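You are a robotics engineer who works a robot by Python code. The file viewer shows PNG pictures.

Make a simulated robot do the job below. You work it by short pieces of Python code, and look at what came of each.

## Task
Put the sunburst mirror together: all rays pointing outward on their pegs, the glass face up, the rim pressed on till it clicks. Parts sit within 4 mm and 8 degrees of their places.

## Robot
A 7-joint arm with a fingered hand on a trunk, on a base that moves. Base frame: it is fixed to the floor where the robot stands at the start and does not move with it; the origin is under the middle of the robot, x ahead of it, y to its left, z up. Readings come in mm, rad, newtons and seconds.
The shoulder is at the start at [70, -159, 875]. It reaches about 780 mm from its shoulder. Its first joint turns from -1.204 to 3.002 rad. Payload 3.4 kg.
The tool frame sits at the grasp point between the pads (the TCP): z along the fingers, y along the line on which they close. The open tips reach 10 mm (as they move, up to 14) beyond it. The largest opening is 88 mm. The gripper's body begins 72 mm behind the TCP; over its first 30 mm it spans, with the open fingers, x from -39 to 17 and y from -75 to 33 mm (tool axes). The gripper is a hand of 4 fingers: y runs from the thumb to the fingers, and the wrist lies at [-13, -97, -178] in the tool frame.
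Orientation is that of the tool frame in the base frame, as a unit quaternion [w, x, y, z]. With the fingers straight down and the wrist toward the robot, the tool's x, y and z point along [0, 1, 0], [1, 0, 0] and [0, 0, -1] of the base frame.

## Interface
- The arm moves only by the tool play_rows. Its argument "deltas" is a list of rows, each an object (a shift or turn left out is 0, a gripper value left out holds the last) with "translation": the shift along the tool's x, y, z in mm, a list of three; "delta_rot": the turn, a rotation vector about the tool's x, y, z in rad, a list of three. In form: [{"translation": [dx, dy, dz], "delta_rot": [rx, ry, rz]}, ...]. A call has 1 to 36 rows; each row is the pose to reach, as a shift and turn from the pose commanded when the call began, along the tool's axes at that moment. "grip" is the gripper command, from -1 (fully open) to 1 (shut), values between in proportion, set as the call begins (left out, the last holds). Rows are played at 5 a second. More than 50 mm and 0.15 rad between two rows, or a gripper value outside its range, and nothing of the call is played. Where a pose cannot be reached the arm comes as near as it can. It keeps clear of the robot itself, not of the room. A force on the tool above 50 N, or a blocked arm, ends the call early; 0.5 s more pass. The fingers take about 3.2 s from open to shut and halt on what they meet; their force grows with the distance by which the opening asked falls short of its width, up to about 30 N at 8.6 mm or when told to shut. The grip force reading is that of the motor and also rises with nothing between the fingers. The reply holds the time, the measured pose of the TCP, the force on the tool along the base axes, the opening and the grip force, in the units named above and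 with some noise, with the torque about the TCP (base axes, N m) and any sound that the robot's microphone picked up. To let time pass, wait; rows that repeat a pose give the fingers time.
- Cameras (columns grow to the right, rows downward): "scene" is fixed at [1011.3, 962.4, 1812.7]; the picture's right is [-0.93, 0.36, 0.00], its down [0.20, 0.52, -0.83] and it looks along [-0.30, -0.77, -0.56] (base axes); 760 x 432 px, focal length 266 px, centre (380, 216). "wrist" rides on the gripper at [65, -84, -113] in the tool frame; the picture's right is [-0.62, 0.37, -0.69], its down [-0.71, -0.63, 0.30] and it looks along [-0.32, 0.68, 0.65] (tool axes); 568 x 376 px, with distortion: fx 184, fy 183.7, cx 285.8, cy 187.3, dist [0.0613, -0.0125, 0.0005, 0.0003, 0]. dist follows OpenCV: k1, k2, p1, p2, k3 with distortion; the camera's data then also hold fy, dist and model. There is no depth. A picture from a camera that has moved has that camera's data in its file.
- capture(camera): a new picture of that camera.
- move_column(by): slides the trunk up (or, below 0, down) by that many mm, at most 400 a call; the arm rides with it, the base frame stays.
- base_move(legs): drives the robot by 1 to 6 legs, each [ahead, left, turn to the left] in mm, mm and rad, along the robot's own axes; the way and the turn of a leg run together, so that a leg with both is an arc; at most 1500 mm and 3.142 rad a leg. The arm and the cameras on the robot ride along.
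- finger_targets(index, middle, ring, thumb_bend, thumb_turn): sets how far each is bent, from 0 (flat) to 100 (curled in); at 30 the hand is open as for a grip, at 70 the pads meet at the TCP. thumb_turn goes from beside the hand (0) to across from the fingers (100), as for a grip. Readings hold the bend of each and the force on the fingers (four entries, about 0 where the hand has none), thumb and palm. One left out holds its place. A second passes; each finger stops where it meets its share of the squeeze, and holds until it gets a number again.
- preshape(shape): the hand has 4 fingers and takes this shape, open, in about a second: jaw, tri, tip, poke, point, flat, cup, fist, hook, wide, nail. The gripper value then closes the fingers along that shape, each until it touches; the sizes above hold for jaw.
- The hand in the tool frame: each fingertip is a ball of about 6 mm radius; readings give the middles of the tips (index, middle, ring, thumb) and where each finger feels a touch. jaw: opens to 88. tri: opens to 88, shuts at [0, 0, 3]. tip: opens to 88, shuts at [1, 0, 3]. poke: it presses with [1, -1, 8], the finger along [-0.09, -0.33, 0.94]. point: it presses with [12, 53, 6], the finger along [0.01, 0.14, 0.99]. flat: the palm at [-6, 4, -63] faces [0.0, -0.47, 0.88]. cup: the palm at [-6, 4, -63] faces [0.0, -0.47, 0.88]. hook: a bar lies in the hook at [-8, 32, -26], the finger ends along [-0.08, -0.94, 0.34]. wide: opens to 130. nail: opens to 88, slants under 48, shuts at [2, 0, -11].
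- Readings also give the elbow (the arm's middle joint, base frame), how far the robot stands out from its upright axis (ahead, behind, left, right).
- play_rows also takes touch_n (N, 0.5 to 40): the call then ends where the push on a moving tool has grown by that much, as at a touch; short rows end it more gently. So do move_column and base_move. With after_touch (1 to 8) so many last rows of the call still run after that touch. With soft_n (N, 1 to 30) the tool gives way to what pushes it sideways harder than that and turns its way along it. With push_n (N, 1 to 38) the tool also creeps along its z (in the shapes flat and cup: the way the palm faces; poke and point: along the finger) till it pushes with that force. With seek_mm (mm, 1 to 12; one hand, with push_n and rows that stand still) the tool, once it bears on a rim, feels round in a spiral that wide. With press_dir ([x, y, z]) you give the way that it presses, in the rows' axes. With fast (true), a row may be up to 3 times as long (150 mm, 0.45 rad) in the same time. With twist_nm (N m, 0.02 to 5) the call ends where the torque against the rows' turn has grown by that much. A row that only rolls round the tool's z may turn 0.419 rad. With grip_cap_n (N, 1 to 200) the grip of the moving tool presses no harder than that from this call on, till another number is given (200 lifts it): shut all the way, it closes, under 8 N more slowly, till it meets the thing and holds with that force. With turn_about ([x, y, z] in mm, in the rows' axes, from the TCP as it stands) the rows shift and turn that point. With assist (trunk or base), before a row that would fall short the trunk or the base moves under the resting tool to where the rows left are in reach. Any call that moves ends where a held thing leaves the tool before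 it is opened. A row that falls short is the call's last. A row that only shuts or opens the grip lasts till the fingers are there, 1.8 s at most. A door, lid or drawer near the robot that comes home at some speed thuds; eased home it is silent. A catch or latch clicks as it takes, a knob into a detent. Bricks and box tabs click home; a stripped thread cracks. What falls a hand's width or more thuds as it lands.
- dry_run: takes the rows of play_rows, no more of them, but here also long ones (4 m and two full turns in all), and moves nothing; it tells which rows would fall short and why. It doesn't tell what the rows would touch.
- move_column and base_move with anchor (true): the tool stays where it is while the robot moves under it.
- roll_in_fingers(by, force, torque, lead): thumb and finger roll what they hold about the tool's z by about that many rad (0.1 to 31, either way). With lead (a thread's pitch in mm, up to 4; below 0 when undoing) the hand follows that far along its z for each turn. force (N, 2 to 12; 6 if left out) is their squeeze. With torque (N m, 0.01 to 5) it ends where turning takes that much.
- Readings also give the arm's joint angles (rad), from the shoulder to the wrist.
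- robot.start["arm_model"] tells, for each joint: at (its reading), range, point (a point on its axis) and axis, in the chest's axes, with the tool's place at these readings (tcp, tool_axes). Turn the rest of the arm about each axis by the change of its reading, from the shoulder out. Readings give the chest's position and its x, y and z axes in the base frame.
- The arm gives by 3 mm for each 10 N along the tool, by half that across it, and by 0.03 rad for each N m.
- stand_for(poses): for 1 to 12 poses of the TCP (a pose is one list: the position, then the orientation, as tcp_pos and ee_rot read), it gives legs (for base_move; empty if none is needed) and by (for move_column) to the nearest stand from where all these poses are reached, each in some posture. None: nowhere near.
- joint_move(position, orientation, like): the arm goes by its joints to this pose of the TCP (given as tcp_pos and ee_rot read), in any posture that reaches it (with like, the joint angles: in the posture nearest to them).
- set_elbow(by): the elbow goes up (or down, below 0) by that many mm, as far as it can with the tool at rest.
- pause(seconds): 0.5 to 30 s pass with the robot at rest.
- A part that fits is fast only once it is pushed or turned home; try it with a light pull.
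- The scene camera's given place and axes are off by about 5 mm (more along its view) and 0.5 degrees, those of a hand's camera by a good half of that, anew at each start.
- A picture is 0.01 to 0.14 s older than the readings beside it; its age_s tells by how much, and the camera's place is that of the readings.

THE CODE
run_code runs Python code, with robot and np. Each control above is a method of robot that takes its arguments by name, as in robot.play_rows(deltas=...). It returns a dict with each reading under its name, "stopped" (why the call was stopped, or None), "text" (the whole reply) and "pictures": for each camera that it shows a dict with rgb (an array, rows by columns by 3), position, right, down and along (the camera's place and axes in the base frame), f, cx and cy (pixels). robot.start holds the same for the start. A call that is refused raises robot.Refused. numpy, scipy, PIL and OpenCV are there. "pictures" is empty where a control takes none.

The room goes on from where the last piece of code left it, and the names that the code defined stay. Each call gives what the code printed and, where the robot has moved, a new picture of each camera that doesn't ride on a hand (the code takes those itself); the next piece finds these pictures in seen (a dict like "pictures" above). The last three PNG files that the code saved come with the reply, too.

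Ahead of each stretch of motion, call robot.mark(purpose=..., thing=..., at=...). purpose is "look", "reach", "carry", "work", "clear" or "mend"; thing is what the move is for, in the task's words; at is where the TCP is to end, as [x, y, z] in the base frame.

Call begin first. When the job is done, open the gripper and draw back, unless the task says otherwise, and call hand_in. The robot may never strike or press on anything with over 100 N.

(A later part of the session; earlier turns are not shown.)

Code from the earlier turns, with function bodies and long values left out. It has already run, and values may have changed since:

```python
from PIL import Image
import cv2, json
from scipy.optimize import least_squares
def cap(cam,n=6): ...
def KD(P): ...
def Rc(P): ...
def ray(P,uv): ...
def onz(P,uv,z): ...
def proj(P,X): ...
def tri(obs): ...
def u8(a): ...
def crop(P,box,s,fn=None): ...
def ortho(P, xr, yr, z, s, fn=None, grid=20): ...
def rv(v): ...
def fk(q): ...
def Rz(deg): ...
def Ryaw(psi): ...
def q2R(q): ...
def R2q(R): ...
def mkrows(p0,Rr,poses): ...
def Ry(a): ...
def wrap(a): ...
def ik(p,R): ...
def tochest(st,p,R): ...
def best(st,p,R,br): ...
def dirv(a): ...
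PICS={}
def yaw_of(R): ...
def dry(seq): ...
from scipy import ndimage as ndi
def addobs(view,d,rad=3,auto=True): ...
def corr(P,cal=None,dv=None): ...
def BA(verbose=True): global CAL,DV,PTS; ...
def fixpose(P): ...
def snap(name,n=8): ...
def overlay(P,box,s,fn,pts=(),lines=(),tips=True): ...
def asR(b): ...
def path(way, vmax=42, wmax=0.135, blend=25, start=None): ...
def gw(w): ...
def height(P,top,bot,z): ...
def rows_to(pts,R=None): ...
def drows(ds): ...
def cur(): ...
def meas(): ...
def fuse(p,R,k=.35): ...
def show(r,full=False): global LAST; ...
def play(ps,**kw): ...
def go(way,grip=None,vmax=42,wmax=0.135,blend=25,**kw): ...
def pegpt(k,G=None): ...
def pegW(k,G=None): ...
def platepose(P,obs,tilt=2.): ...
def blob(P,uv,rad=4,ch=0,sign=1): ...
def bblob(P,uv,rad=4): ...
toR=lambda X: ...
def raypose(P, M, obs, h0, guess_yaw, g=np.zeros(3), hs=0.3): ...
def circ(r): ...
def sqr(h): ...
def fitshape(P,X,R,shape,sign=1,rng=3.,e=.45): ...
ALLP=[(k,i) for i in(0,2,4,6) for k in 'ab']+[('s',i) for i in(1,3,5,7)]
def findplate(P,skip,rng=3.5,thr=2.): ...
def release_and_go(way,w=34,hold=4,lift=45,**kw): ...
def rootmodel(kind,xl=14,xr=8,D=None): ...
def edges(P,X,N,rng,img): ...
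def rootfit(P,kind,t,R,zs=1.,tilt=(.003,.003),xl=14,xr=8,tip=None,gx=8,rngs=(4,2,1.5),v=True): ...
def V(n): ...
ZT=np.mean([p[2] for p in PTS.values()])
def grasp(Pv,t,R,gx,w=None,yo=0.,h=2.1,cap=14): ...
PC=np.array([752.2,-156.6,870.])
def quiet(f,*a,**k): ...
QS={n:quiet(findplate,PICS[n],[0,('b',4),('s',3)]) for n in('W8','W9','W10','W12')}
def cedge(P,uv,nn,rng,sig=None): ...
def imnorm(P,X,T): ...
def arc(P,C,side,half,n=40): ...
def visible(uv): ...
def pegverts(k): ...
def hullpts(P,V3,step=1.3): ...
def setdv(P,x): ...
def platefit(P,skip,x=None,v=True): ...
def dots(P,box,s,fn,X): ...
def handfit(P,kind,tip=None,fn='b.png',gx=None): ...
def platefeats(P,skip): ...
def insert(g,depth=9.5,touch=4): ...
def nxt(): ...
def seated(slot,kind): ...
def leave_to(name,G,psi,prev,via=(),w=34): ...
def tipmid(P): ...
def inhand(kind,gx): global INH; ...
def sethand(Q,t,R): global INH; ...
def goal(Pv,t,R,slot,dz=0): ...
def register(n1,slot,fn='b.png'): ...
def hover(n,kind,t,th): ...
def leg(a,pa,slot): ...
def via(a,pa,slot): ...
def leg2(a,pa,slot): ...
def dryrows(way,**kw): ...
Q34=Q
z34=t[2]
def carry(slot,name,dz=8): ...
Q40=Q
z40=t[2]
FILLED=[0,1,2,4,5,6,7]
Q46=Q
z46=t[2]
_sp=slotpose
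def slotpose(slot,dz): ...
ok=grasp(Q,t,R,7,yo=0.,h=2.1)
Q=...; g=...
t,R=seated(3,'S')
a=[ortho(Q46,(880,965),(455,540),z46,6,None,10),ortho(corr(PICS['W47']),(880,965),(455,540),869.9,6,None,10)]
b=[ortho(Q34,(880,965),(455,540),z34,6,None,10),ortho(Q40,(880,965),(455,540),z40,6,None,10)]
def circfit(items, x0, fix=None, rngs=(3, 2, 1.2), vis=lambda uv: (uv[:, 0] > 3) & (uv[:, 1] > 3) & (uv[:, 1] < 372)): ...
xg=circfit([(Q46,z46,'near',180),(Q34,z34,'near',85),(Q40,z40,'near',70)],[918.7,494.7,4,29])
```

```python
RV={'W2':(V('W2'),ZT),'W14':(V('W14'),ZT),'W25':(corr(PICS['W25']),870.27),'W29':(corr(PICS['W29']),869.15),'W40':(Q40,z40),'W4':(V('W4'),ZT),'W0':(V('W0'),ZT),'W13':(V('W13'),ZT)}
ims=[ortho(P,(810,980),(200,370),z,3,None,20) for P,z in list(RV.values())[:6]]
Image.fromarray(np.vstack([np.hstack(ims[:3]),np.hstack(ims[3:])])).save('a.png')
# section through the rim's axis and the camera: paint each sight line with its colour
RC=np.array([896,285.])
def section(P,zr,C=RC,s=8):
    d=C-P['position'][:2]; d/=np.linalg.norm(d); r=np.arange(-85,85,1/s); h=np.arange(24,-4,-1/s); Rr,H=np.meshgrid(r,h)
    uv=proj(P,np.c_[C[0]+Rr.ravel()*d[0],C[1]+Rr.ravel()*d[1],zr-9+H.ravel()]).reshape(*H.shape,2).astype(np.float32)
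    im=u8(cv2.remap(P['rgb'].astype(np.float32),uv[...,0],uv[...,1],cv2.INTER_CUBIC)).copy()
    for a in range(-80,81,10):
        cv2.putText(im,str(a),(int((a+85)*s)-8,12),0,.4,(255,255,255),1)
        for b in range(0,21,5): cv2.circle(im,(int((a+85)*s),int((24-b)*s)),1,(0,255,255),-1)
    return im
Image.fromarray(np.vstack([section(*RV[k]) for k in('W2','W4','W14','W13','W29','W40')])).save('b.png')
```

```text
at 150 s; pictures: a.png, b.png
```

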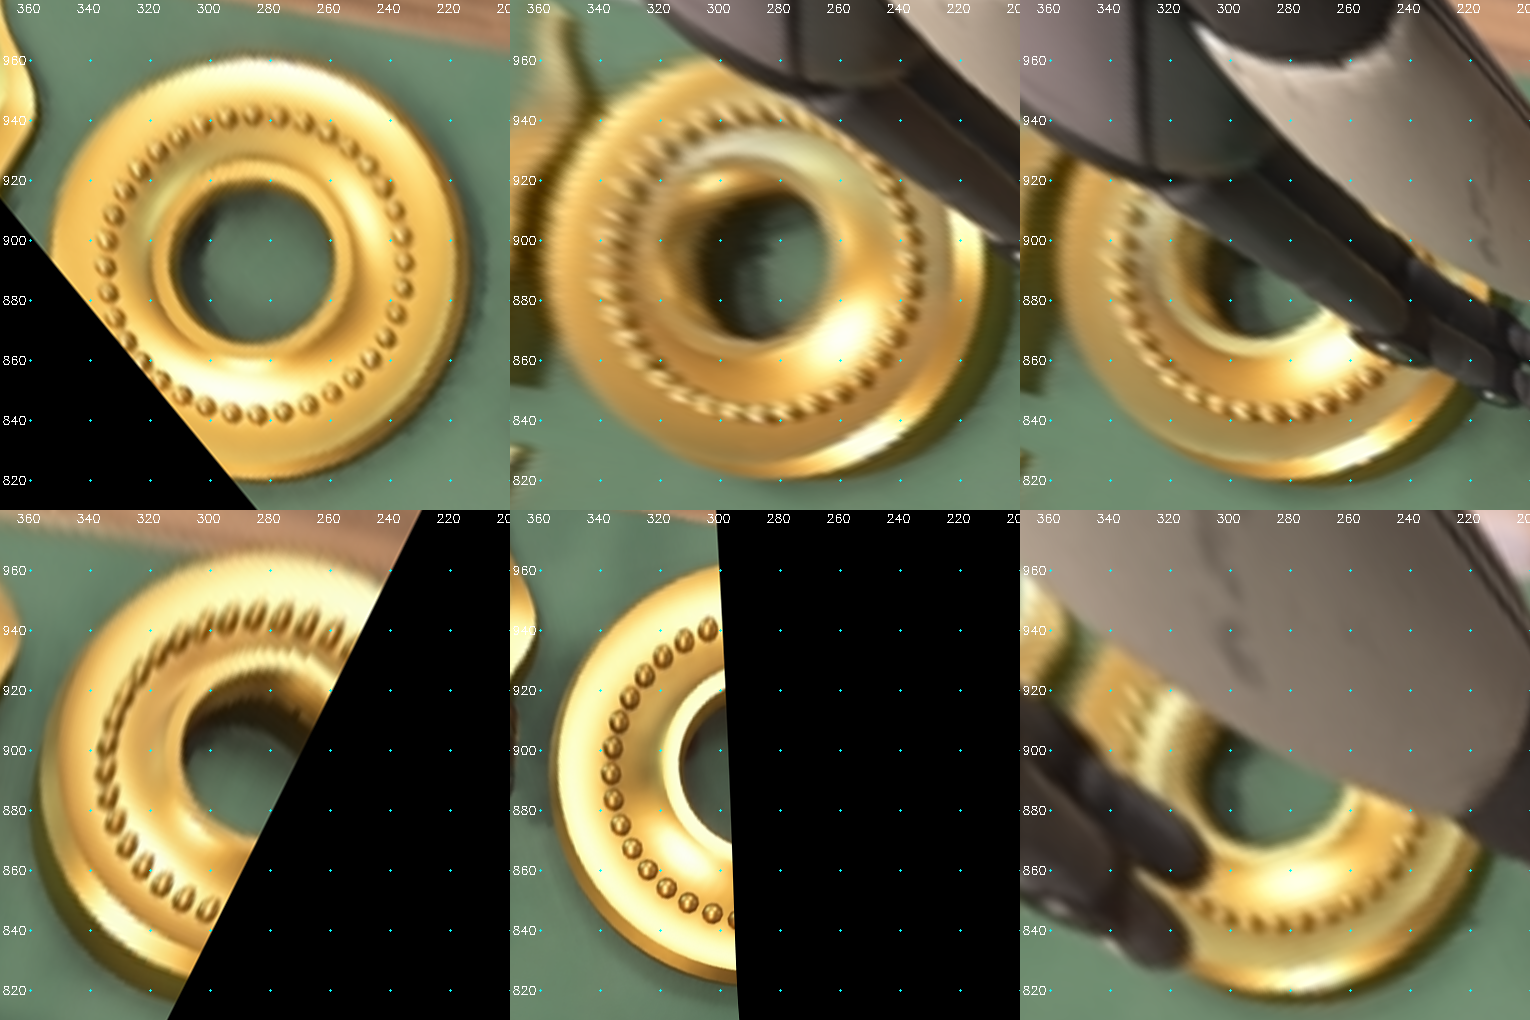

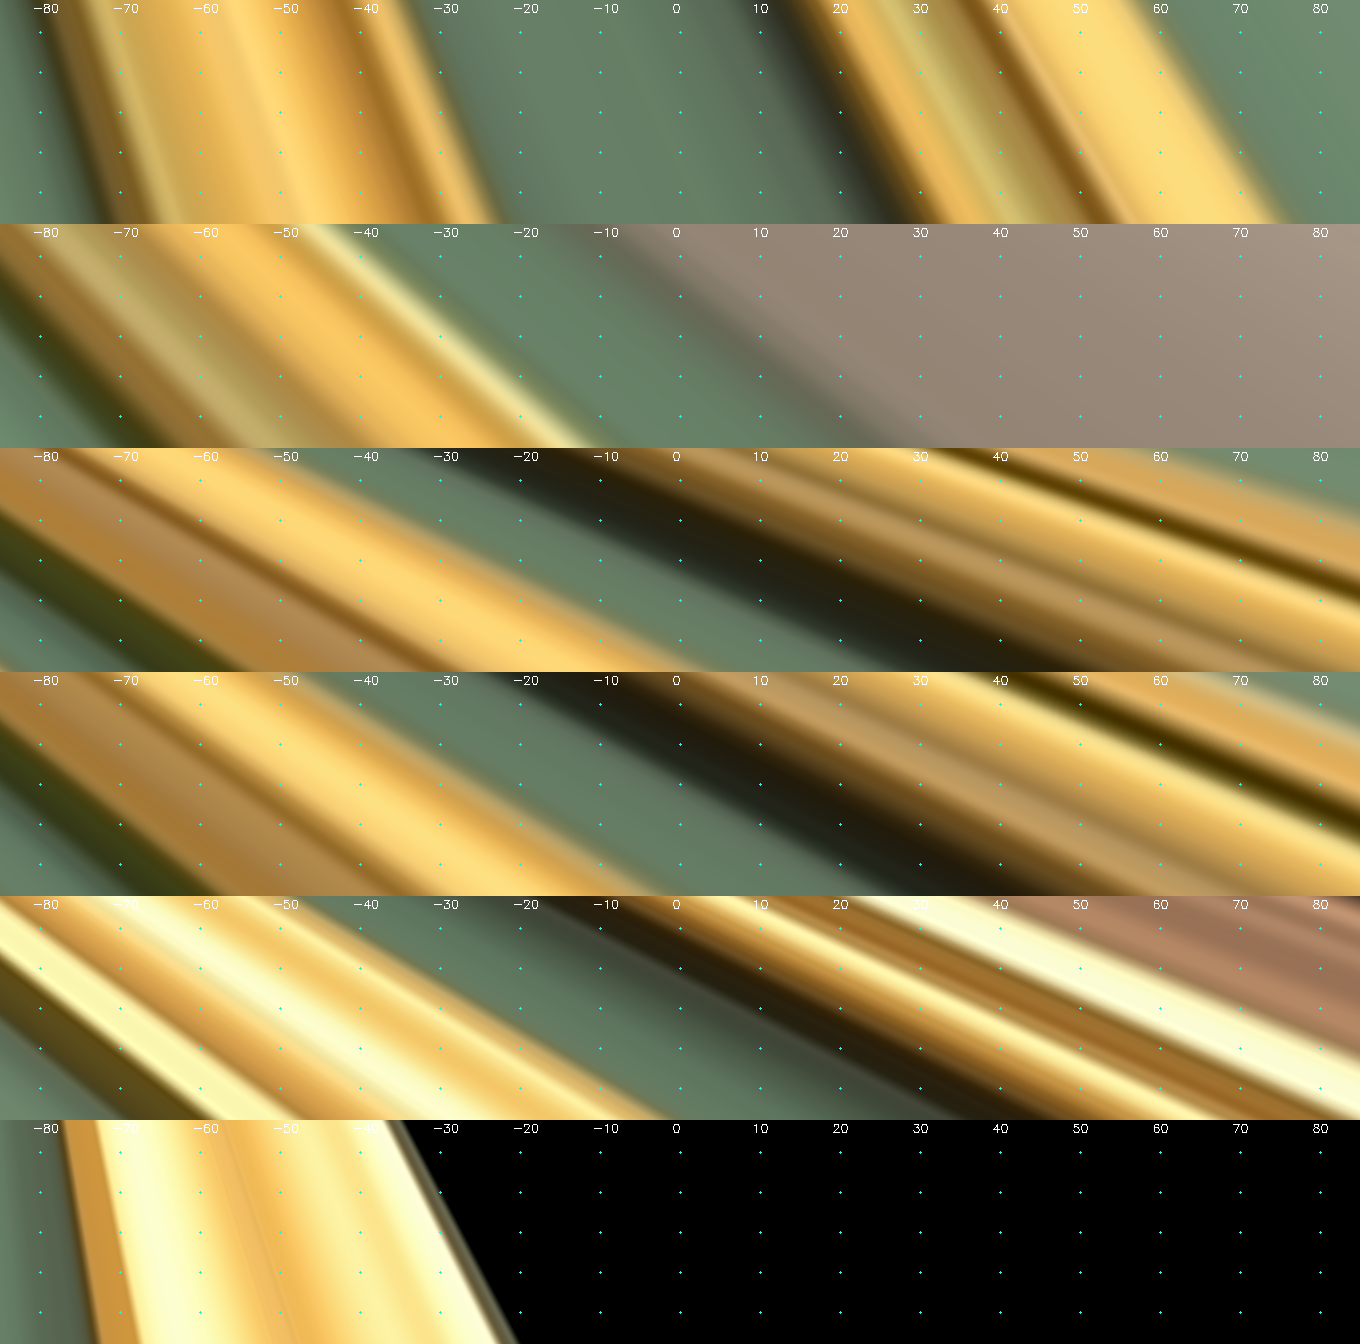

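```python
FILLED=list(range(8)); GLC=np.array([918.6,495.]); psi=-8
p,R=cur(); way=[(p+[0,0,50],R),([830,190,922],-68),([*GLC,922],psi),([*GLC,897],psi)]
if dryrows(way+[([*GLC,874],psi)],blend=22):
    robot.mark(purpose='clear',thing='last short ray',at=(p+[0,0,22]).tolist())
    play([(p+[0,0,.7],R)]*4+[(p+[0,0,7],R),(p+[0,0,22],R)],grip=gw(34)); n1=nxt()
    robot.mark(purpose='reach',thing='glass',at=[*GLC,876])
    go(way,blend=22,grip=gw(68)); n=nxt(); register(n1,3)
    Q=corr(PICS[n]); overlay(Q,(170,130,350,300),5,'a.png',lines=[np.r_[GLC,873]+circ(29)[0]])
Image.fromarray(np.vstack([section(*RV[k],C=np.array([892.5,285])) for k in('W2','W4','W14','W13','W29','W40')])).save('c.png')
```

```text
20 every row is in reach
{'t': 153.0, 'tcp_pos': [697.9, -120.5, 893.2], 'wrist_force': [0.1, 0.8, 0.3], 'ft_torque': [-0.03, -0.01, 0.01], 'width': 34.2, 'grasp_force': 0.0, 'finger forces': [0.1, 0.0, 0.0, 0.1, 0.0, 0.1], 'joint angles': [2.459, 0.962, 0.0, 1.777, 1.51, 1.271, -0.62]}
est [ 698.7  -119.85  894.56] yaw -126.7 innov [-1.23 -1.01 -2.09] [ 5.18 -3.19 -0.74]
W50
{'t': 158.0, 'tcp_pos': [918.2, 495.4, 893.4], 'wrist_force': [-0.5, 0.1, -0.3], 'ft_torque': [0.0, -0.01, 0.03], 'width': 69.5, 'grasp_force': 0.0, 'finger forces': [0.1, 0.0, 0.0, 0.0, 0.1, 0.1], 'joint angles': [1.887, -0.243, 0.965, 1.496, 1.229, 1.021, -1.262]}
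est [918.46 495.14 893.4 ] yaw -8.0 innov [-0.4  0.4 -3.6] [-4.33 -1.11 -0.47]
W51
root [ 705.06 -121.42  871.01] dir 143.35 roll,pitch [ 0.08 -0.01] edge res [-0.16 -0.2  -0.05  0.  ] in tool [ 6.97 -0.47 22.23]
vs peg [-0.2  -0.57  1.01] dv [ 2.33  1.68 -0.31  4.36  5.62 -4.88]
at 158 s; pictures: scene, b.png, a.png, c.png
```

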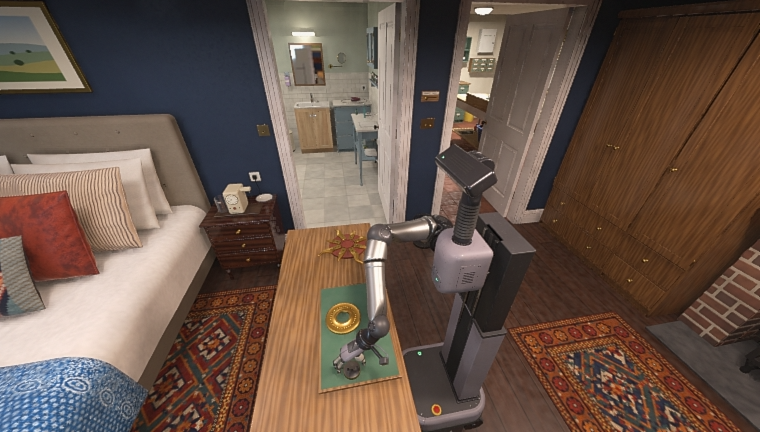

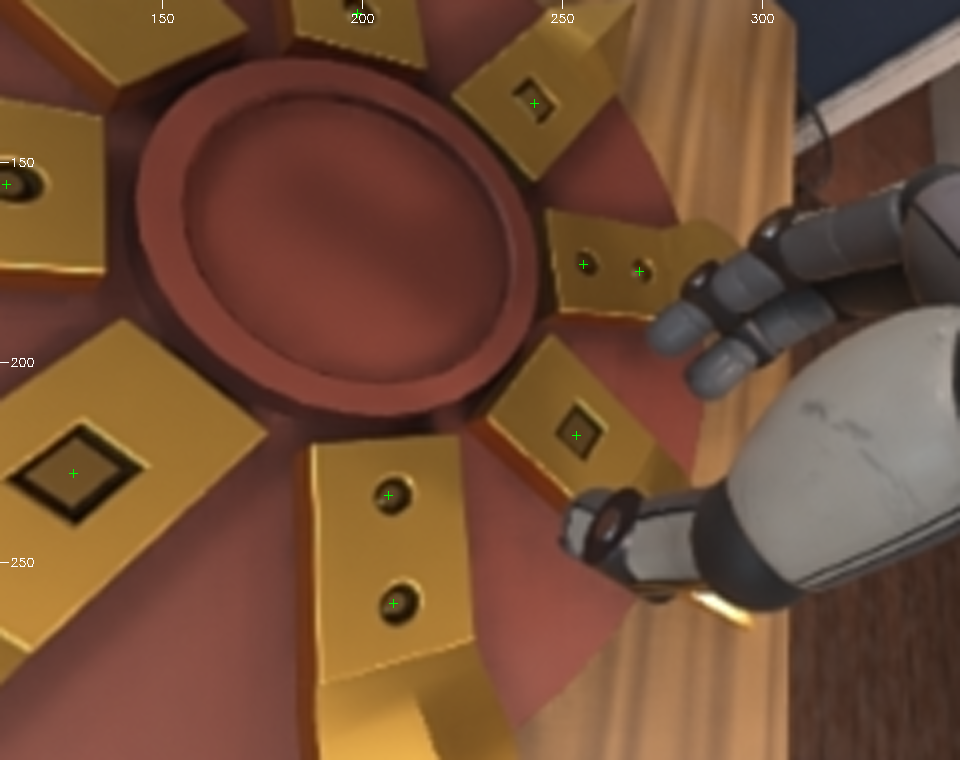

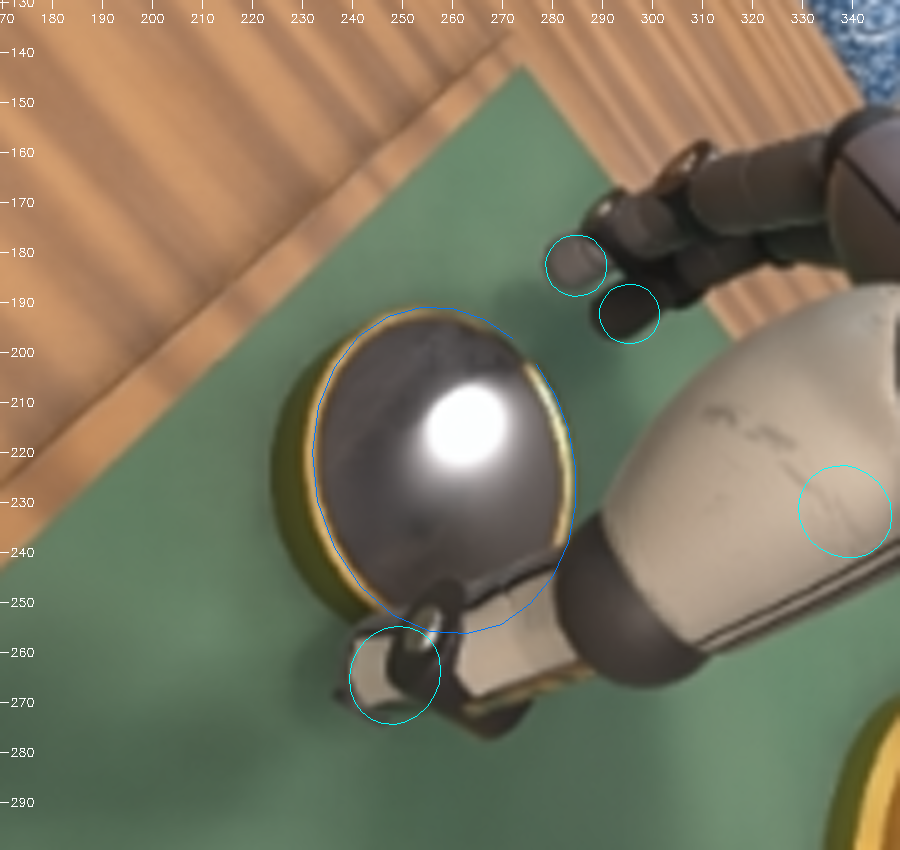

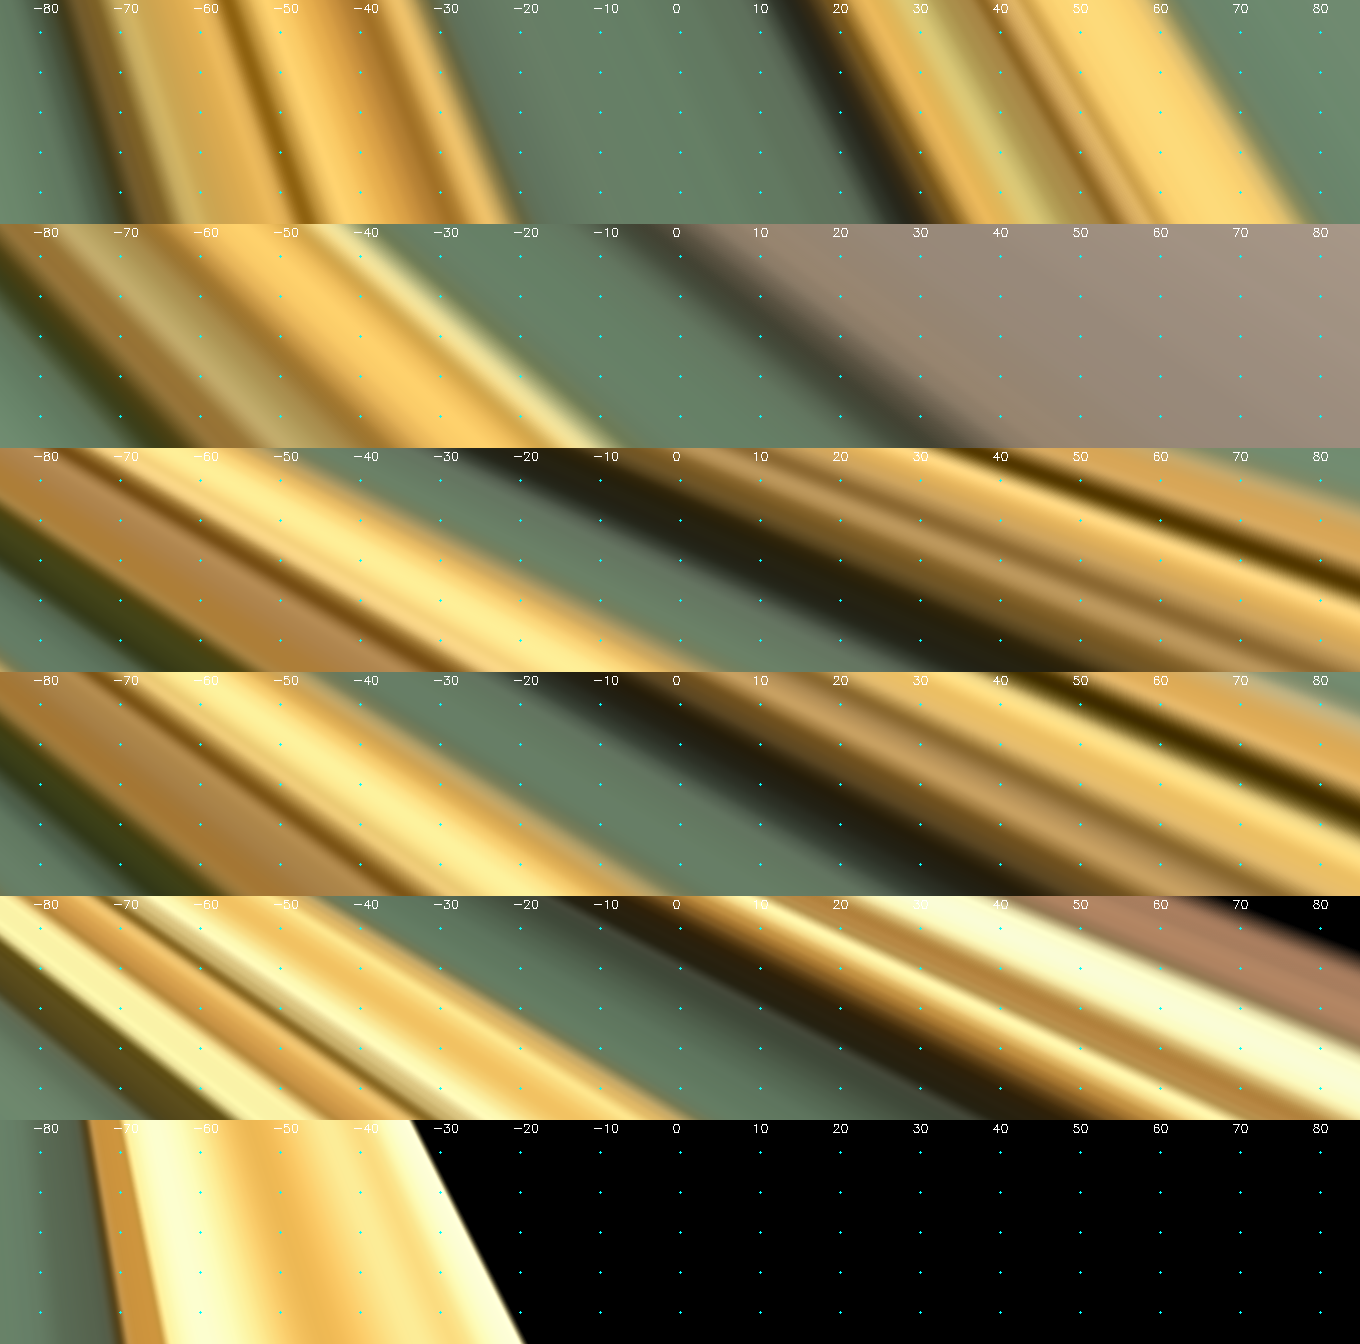

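```python
HANDPOLY=None
def handmask(P,uv):
    # True where the hand may cover the picture
    f=np.array(P['last']['fingertips']); tp=proj(P,P['tp']+f@P['tR'].T); th=tp[3]
    poly=np.array([th+[-13,-12],th+[8,-20],[280,min(th[1]-24,238)],[300,200],[345,185],[345,260],[300,272],th+[20,18],th+[-13,13]],np.float32)
    m=np.array([cv2.pointPolygonTest(poly,(float(a),float(b)),False)>=0 for a,b in uv])
    for i in(0,1): m|=np.linalg.norm(uv-tp[i],axis=1)<9.5
    return m
def discfit(P,C,rings,R=None,zs=2.,tilt=.003,rngs=(3,2,1.2),fn=None,box=(170,130,350,300),s=5):
    # rings: (r, dz, side, half); C: centre of the disc's reference plane
    C=np.array(C,float); R=np.eye(3) if R is None else R; x=np.zeros(5); pose=lambda x:(C+x[:3],rv([x[3],x[4],0])@R)
    for rng in rngs:
        c,Rr=pose(x); L=[];T=[];g=[]
        for i,(r,dz,side,half) in enumerate(rings):
            N=arc(P,c,side,half,int(half*.5)); L.append(N*r+[0,0,dz]); T.append(np.cross([0,0,1.],N)); g+=[i]*len(N)
        L=np.vstack(L);T=np.vstack(T);g=np.array(g); uv,nn=imnorm(P,c+L@Rr.T,T@Rr.T); k=~handmask(P,uv)&(uv[:,0]>4)&(uv[:,1]<371)&(uv[:,1]>4)&((uv[:,0]<300)|(uv[:,1]>270)); L,uv,nn,g=L[k],uv[k],nn[k],g[k]
        e,st=cedge(P,uv,nn,rng); w=np.clip(st/1.,0,1)
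        def f(x):
            c,Rr=pose(x); return np.r_[((proj(P,c+L@Rr.T)-e)*nn).sum(1)*w/.5,x[2]/zs,x[3:]/tilt]
        x=least_squares(f,x,loss='soft_l1',x_scale=[1,1,1,.02,.02]).x
    c,Rr=pose(x); r=((proj(P,c+L@Rr.T)-e)*nn).sum(1)
    print('disc',c,'normal',Rr[:,2]*100,'res',np.array([np.median(r[g==k]) for k in np.unique(g)]),'mad %.2f'%np.median(abs(r)),'in tool',P['tR'].T@(c-P['tp']))
    if fn: dots(P,box,s,fn,c+L@Rr.T)
    return c,Rr
GR=[(29,0,'near',180),(29,-12,'near',70)]
c,_=discfit(Q,[*GLC,872.5],GR); print(LAST['fingertips'])
p,Rr=cur(); d=c-Q['tR']@[.5,1,3.]-Q['tp']; print(d); q=p+d
r=play([(q+[0,0,z],Rr) for z in(-d[2]*.8,-d[2]*.6,-d[2]*.4,-d[2]*.2,1.5,0)],touch_n=2)
n=nxt(); Q=corr(PICS[n]); c,_=discfit(Q,Q['tp']+Q['tR']@[.5,1,3],GR,fn='a.png')
```

```text
disc [918.37 494.57 870.95] normal [-0.05  1.05 99.99] res [0.12 0.02] mad 0.28 in tool [-0.72  0.24 22.45]
[[7.5, 40.2, 4.5], [-7.1, 40.6, 2.5], [-21.7, -6.0, -46.5], [-0.1, -41.7, 2.4]]
[ -0.89  -1.17 -19.45]
{'t': 159.7, 'tcp_pos': [916.8, 495.3, 873.8], 'wrist_force': [0.4, 0.0, -0.2], 'ft_torque': [0.0, -0.01, 0.0], 'width': 69.5, 'grasp_force': 0.0, 'finger forces': [0.0, 0.0, 0.1, 0.0, 0.0, 0.0], 'joint angles': [1.847, -0.258, 0.929, 1.48, 1.19, 1.002, -1.225]}
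est [917.3  494.43 873.9 ] yaw -8.1 innov [-0.77  1.33 -0.15] [-2.6  -0.67 -1.79]
W52
disc [920.14 495.24 868.78] normal [  0.06   0.05 100.  ] res [0.   0.02] mad 0.14 in tool [0.44 3.31 5.02]
at 160 s; pictures: scene, a.png
```

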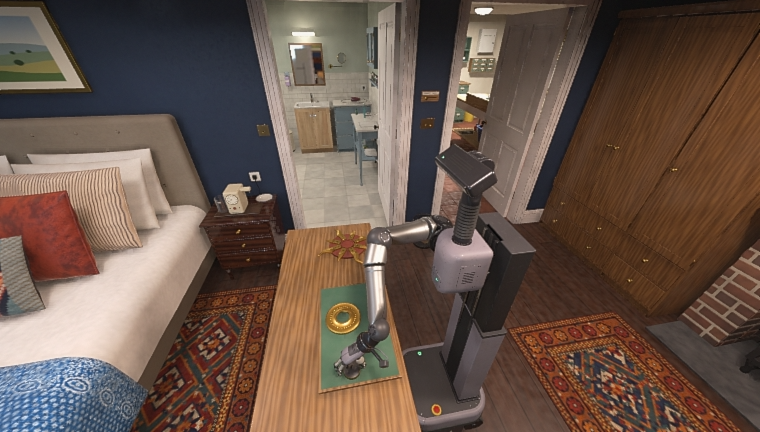

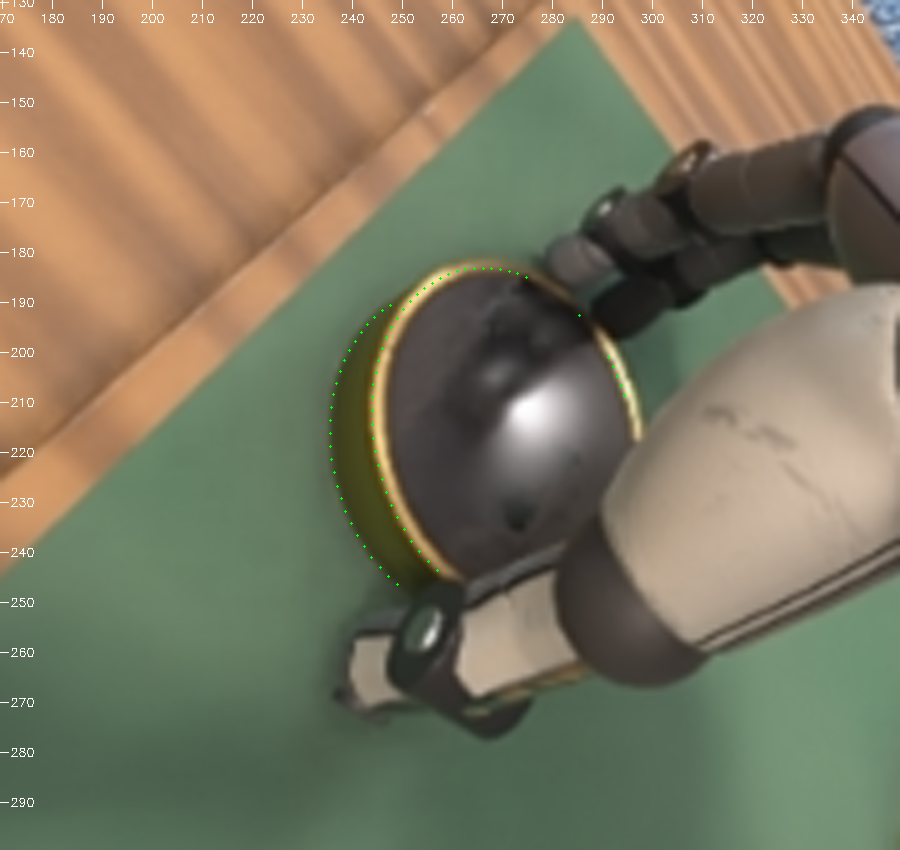

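```python
def discfit(P,C,rings,R=None,zs=2.,tilt=.003,rngs=(3,2,1.2),fn=None,box=(170,130,350,300),s=5):
    if 'spR' not in P: P['spR']=ndi.spline_filter(P['rgb'][...,0],3)
    C=np.array(C,float); R=np.eye(3) if R is None else R; x=np.zeros(5); pose=lambda x:(C+x[:3],rv([x[3],x[4],0])@R)
    for rng in rngs:
        c,Rr=pose(x); L=[];NN=[];g=[];pol=[]
        for i,(r,dz,side,half,po) in enumerate(rings):
            N=arc(P,c,side,half,int(half*.5)); L.append(N*r+[0,0,dz]); NN.append(N); g+=[i]*len(N); pol+=[po]*len(N)
        L=np.vstack(L);NN=np.vstack(NN);g=np.array(g);pol=np.array(pol); uv,nn=imnorm(P,c+L@Rr.T,np.cross([0,0,1.],NN)@Rr.T)
        k=~handmask(P,uv)&(uv[:,0]>4)&(uv[:,1]<371)&(uv[:,1]>4)&((uv[:,0]<300)|(uv[:,1]>270)); L,NN,uv,nn,g,pol=L[k],NN[k],uv[k],nn[k],g[k],pol[k]
        e,st=cedge(P,uv,nn,rng); w=np.clip(st/1.,0,1); k=pol!=0
        if k.any(): e[k],_,s2=edges(P,c+L[k]@Rr.T,(NN[k]*pol[k,None])@Rr.T,rng,P['spR']); w[k]=np.clip(s2/20,0,1)
        def f(x):
            c,Rr=pose(x); return np.r_[((proj(P,c+L@Rr.T)-e)*nn).sum(1)*w/.5,x[2]/zs,x[3:]/tilt]
        x=least_squares(f,x,loss='soft_l1',x_scale=[1,1,1,.02,.02]).x
    c,Rr=pose(x); r=((proj(P,c+L@Rr.T)-e)*nn).sum(1)
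    print('disc',c,'normal',Rr[:,2]*100,'res',np.array([np.median(r[g==k]) for k in np.unique(g)]),'mad %.2f'%np.median(abs(r)),'in tool',P['tR'].T@(c-P['tp']))
    if fn: dots(P,box,s,fn,c+L@Rr.T)
    return c,Rr
GR=[(29.1,0,'near',180,1),(27.45,0,'near',180,-1),(29,-12,'near',70,0)]
discfit(Q46,[918.6,495,z46+3],GR[:2]); print(z46)
discfit(corr(PICS['W51']),[*GLC,872.5],GR)
c,_=discfit(Q,Q['tp']+Q['tR']@[1.5,0,1.5],GR,fn='a.png')
```

```text
disc [918.19 495.48 872.59] normal [ 0.16  1.7  99.99] res [ 0.25 -0.06] mad 0.33 in tool [ 14.16 -71.1   18.95]
870.3564404005243
disc [918.58 494.96 871.3 ] normal [ -0.04  -0.02 100.  ] res [ 0.21 -0.14 -0.  ] mad 0.15 in tool [-0.31  0.39 22.11]
disc [918.57 496.76 872.53] normal [  0.05  -0.05 100.  ] res [ 0.15 -0.15  0.  ] mad 0.11 in tool [1.7  1.55 1.27]
at 160 s; pictures: a.png
```

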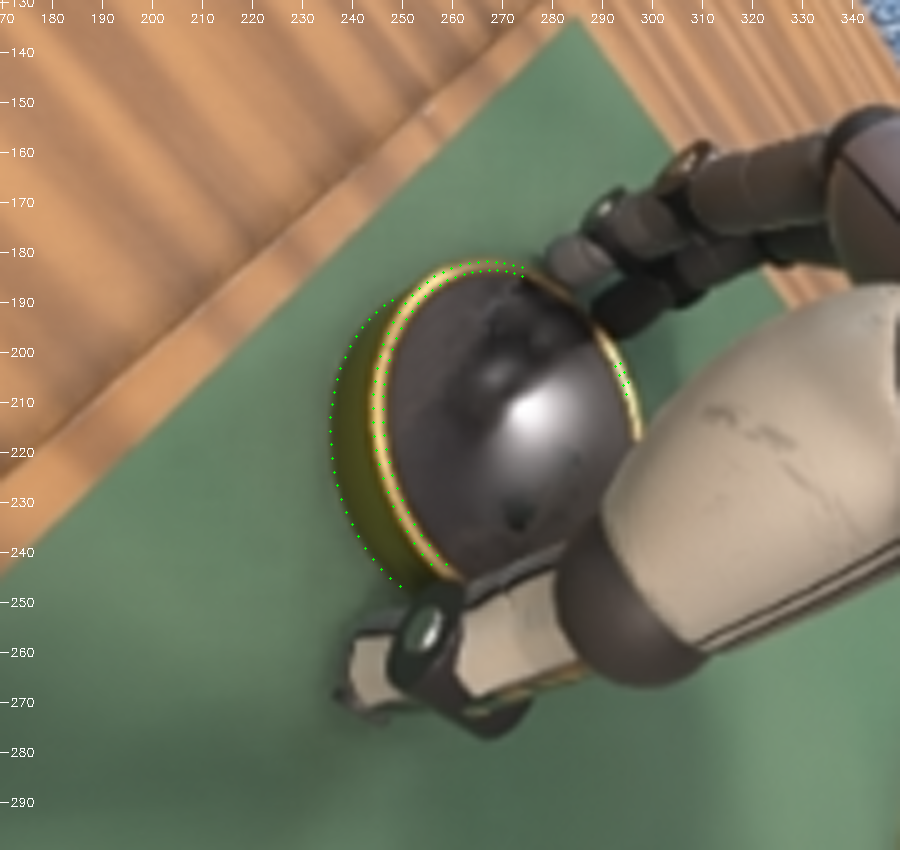

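```python
p,Rr=cur(); r=play([(p+[0,.5,1.2],Rr)],grip=1,grip_cap_n=11); print(LAST['fingertips'])
n=nxt(); Q=corr(PICS[n]); c,Rg=discfit(Q,Q['tp']+Q['tR']@[1,1,2.4],GR,fn='c.png')
GH=Q['tR'].T@(c-Q['tp'])
if 48<r['width']<60:
    Rt=Ryaw(-82); q=PC+[-.5,-2.8,1.3+12+8]-Rt@GH; p,Rr=cur(); way=[(p+[0,0,45],Rr),([*q[:2],924],Rt),(q,Rt)]
    if dryrows(way,vmax=38,blend=22):
        robot.mark(purpose='carry',thing='glass',at=(q-[0,0,13]).tolist()); go(way,vmax=38,blend=22)
        n=nxt(); Q=corr(PICS[n]); overlay(Q,(100,70,380,340),4,'a.png',pts=[pegW(k) for k in ALLP]); discfit(Q,Q['tp']+Q['tR']@GH,GR,tilt=.02,fn='b.png')
```

```text
{'t': 160.5, 'tcp_pos': [917.3, 494.2, 874.9], 'wrist_force': [-0.8, -0.8, -0.9], 'ft_torque': [-0.02, 0.0, -0.04], 'width': 55.4, 'grasp_force': 0.0, 'finger forces': [0.5, 1.1, 0.0, 0.0, 1.3, 0.0], 'touch': [[6.7, 27.8, 3.8], [-5.3, 27.4, 2.7], None, [1.2, -29.3, 3.1]], 'joint angles': [1.848, -0.257, 0.93, 1.482, 1.192, 1.002, -1.227]}
est [917.3  494.68 875.03] yaw -8.1 innov [ 0.   -0.73 -0.2 ] [-3.07 -1.71 -1.07]
[[7.2, 33.1, 2.8], [-6.1, 32.6, 3.5], [-21.7, -6.0, -46.5], [0.5, -34.7, 2.7]]
W53
disc [918.9  495.83 872.52] normal [  0.03  -0.05 100.  ] res [ 0.15 -0.15 -0.  ] mad 0.11 in tool [1.85 1.34 2.37]
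22 every row is in reach
{'t': 166.2, 'tcp_pos': [751.5, -157.6, 891.9], 'wrist_force': [-0.5, -0.4, -0.7], 'ft_torque': [-0.01, 0.03, 0.02], 'width': 50.9, 'grasp_force': 10.9, 'finger forces': [4.9, 5.8, 0.0, 0.0, 10.6, 0.1], 'touch': [[6.4, 27.7, 3.4], [-6.8, 26.2, 2.6], None, [1.1, -28.4, 2.4]], 'joint angles': [2.573, 1.159, -0.023, 1.761, 1.061, 0.988, -1.23]}
est [ 750.32 -158.07  893.05] yaw -81.8 innov [ 1.81  0.73 -1.77] [-2.27  3.85  6.55]
W54
disc [ 752.96 -161.32  884.44] normal [-0.16  2.06 99.98] res [ 0.79 -0.03 -0.38] mad 0.47 in tool [0.93 3.88 7.46]
at 166 s; pictures: scene, c.png, a.png, b.png
```

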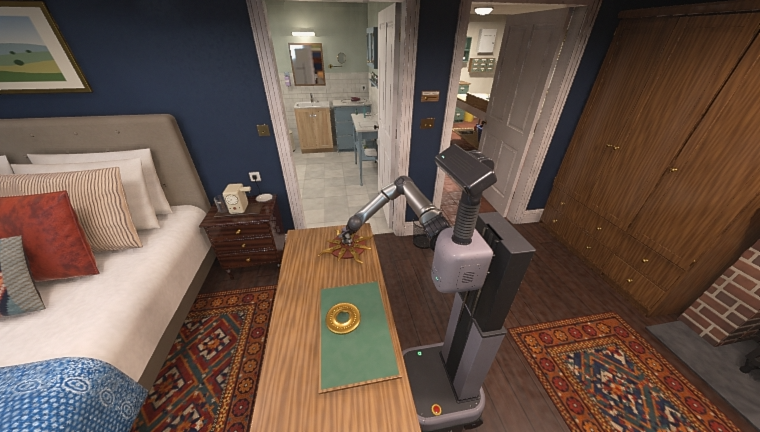

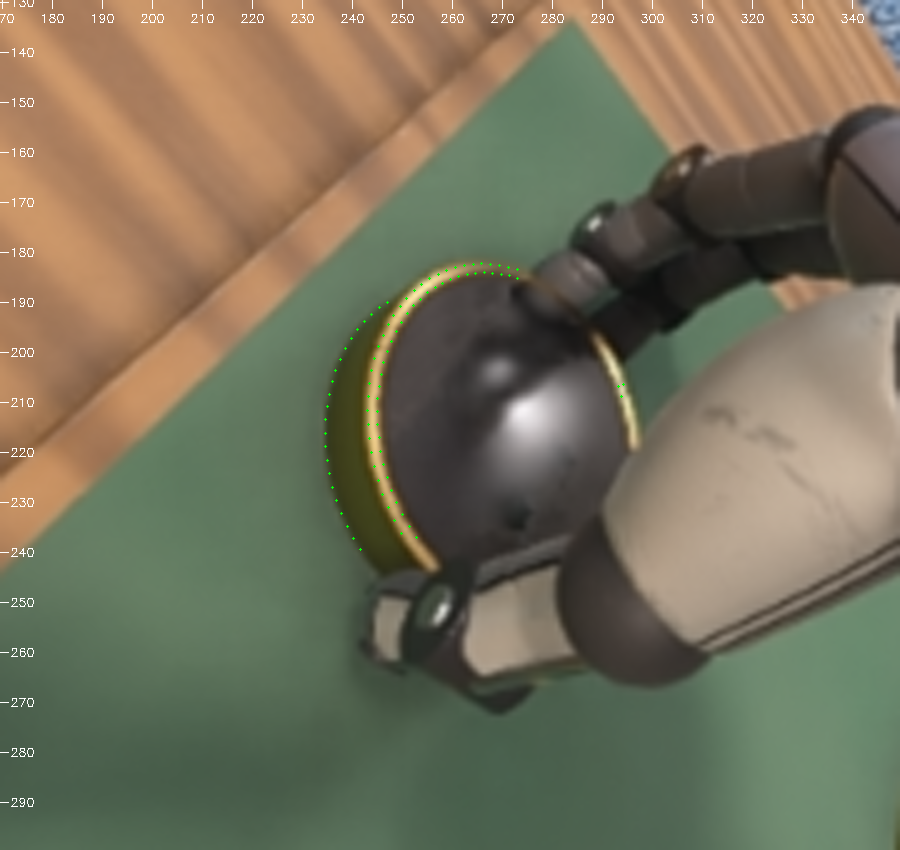

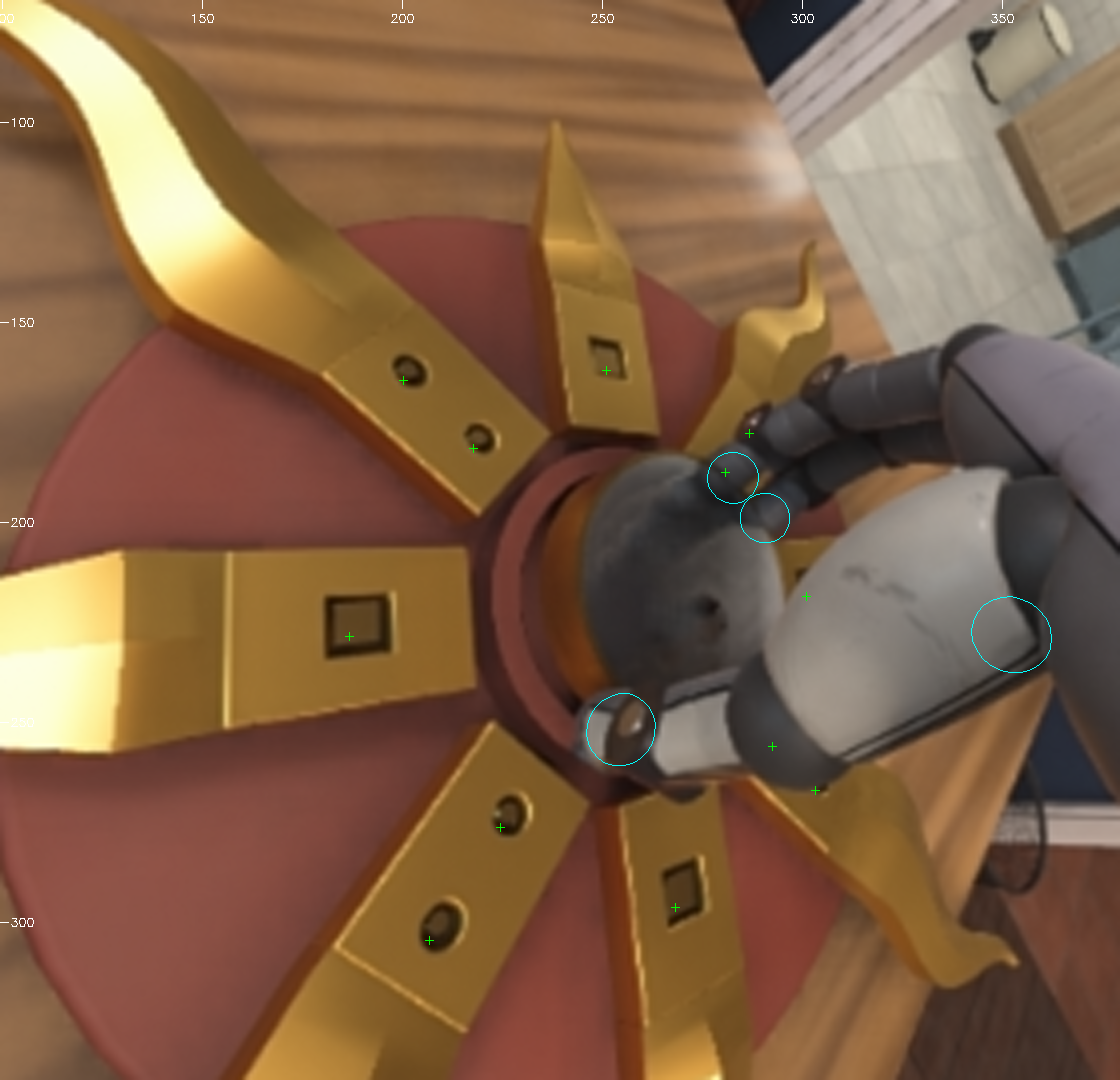

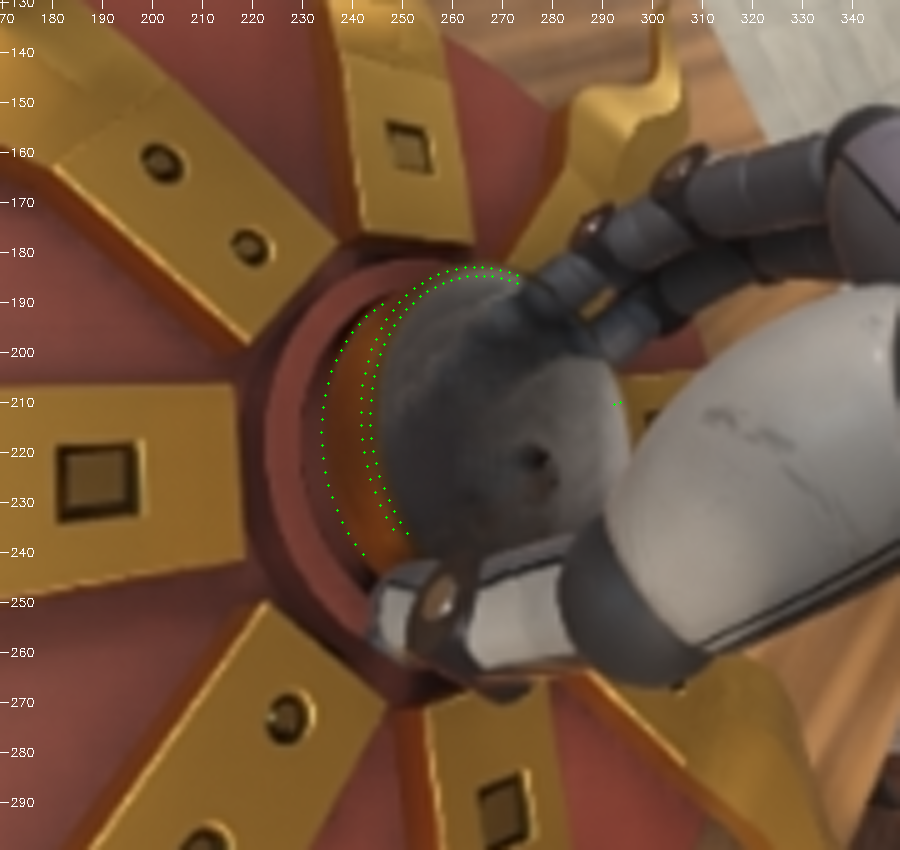

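```python
P=PICS[n]; print(P['last']['fingertips'],tipmid(P),tipmid(PICS['W53']))
_vis=visible
def visible(uv):
    el=((uv[:,0]-266)/34)**2+((uv[:,1]-217)/38)**2>1
    return (uv[:,0]>6)&(uv[:,1]>6)&(uv[:,1]<370)&el&((uv[:,0]<240)|((uv[:,1]<180)&(uv[:,0]<275))|((uv[:,1]>273)&(uv[:,0]<330)))
Q=platefit(P,FILLED,x=np.array([0,3,0,0,0,0.])); dots(Q,(140,120,340,320),5,'a.png',Q['X'])
GR2=[(27.5,0,'near',60,0),(29,-12,'near',65,0)]
for dz in(0,.5,1):
    c,Rg=discfit(Q,Q['tp']+Q['tR']@(GH+[0,0,dz]),GR2,R=rv([*Q['dv'][3:5]/1000,0]),zs=.05,tilt=.005,rngs=(1.5,1.2,1),fn='b.png',box=(220,170,310,260),s=10); print('glass minus hub',c-PC)
```

```text
[[6.5, 31.0, 3.2], [-6.4, 30.3, 3.4], [-22.7, -3.8, -55.6], [0.4, -32.5, 2.4]] -0.9250000000000007 -0.9250000000000007
plate dv [-0.84  1.64  0.03  3.22 -0.13 -3.73] mad 0.20 {'hin': -0.3, 'ho': -0.2, 'ray0': 0.1, 'ray1': -0.0, 'ray2': -0.09, 'ray3': 0.1, 'ray4': 0.29, 'ray6': -0.09, 'ray7': 0.1}
disc [ 752.4  -156.23  889.24] normal [ -0.48  -0.29 100.  ] res [-0.05 -0.08] mad 0.19 in tool [1.95 1.11 2.37]
glass minus hub [ 0.2   0.37 19.24]
disc [ 752.28 -156.51  888.74] normal [ -0.54  -0.3  100.  ] res [-0.09 -0.09] mad 0.20 in tool [1.79 1.37 2.87]
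glass minus hub [ 0.08  0.09 18.74]
disc [ 752.17 -156.79  888.24] normal [ -0.58  -0.3  100.  ] res [-0.08 -0.08] mad 0.24 in tool [1.64 1.63 3.37]
glass minus hub [-0.03 -0.19 18.24]
at 166 s; pictures: a.png, b.png
```

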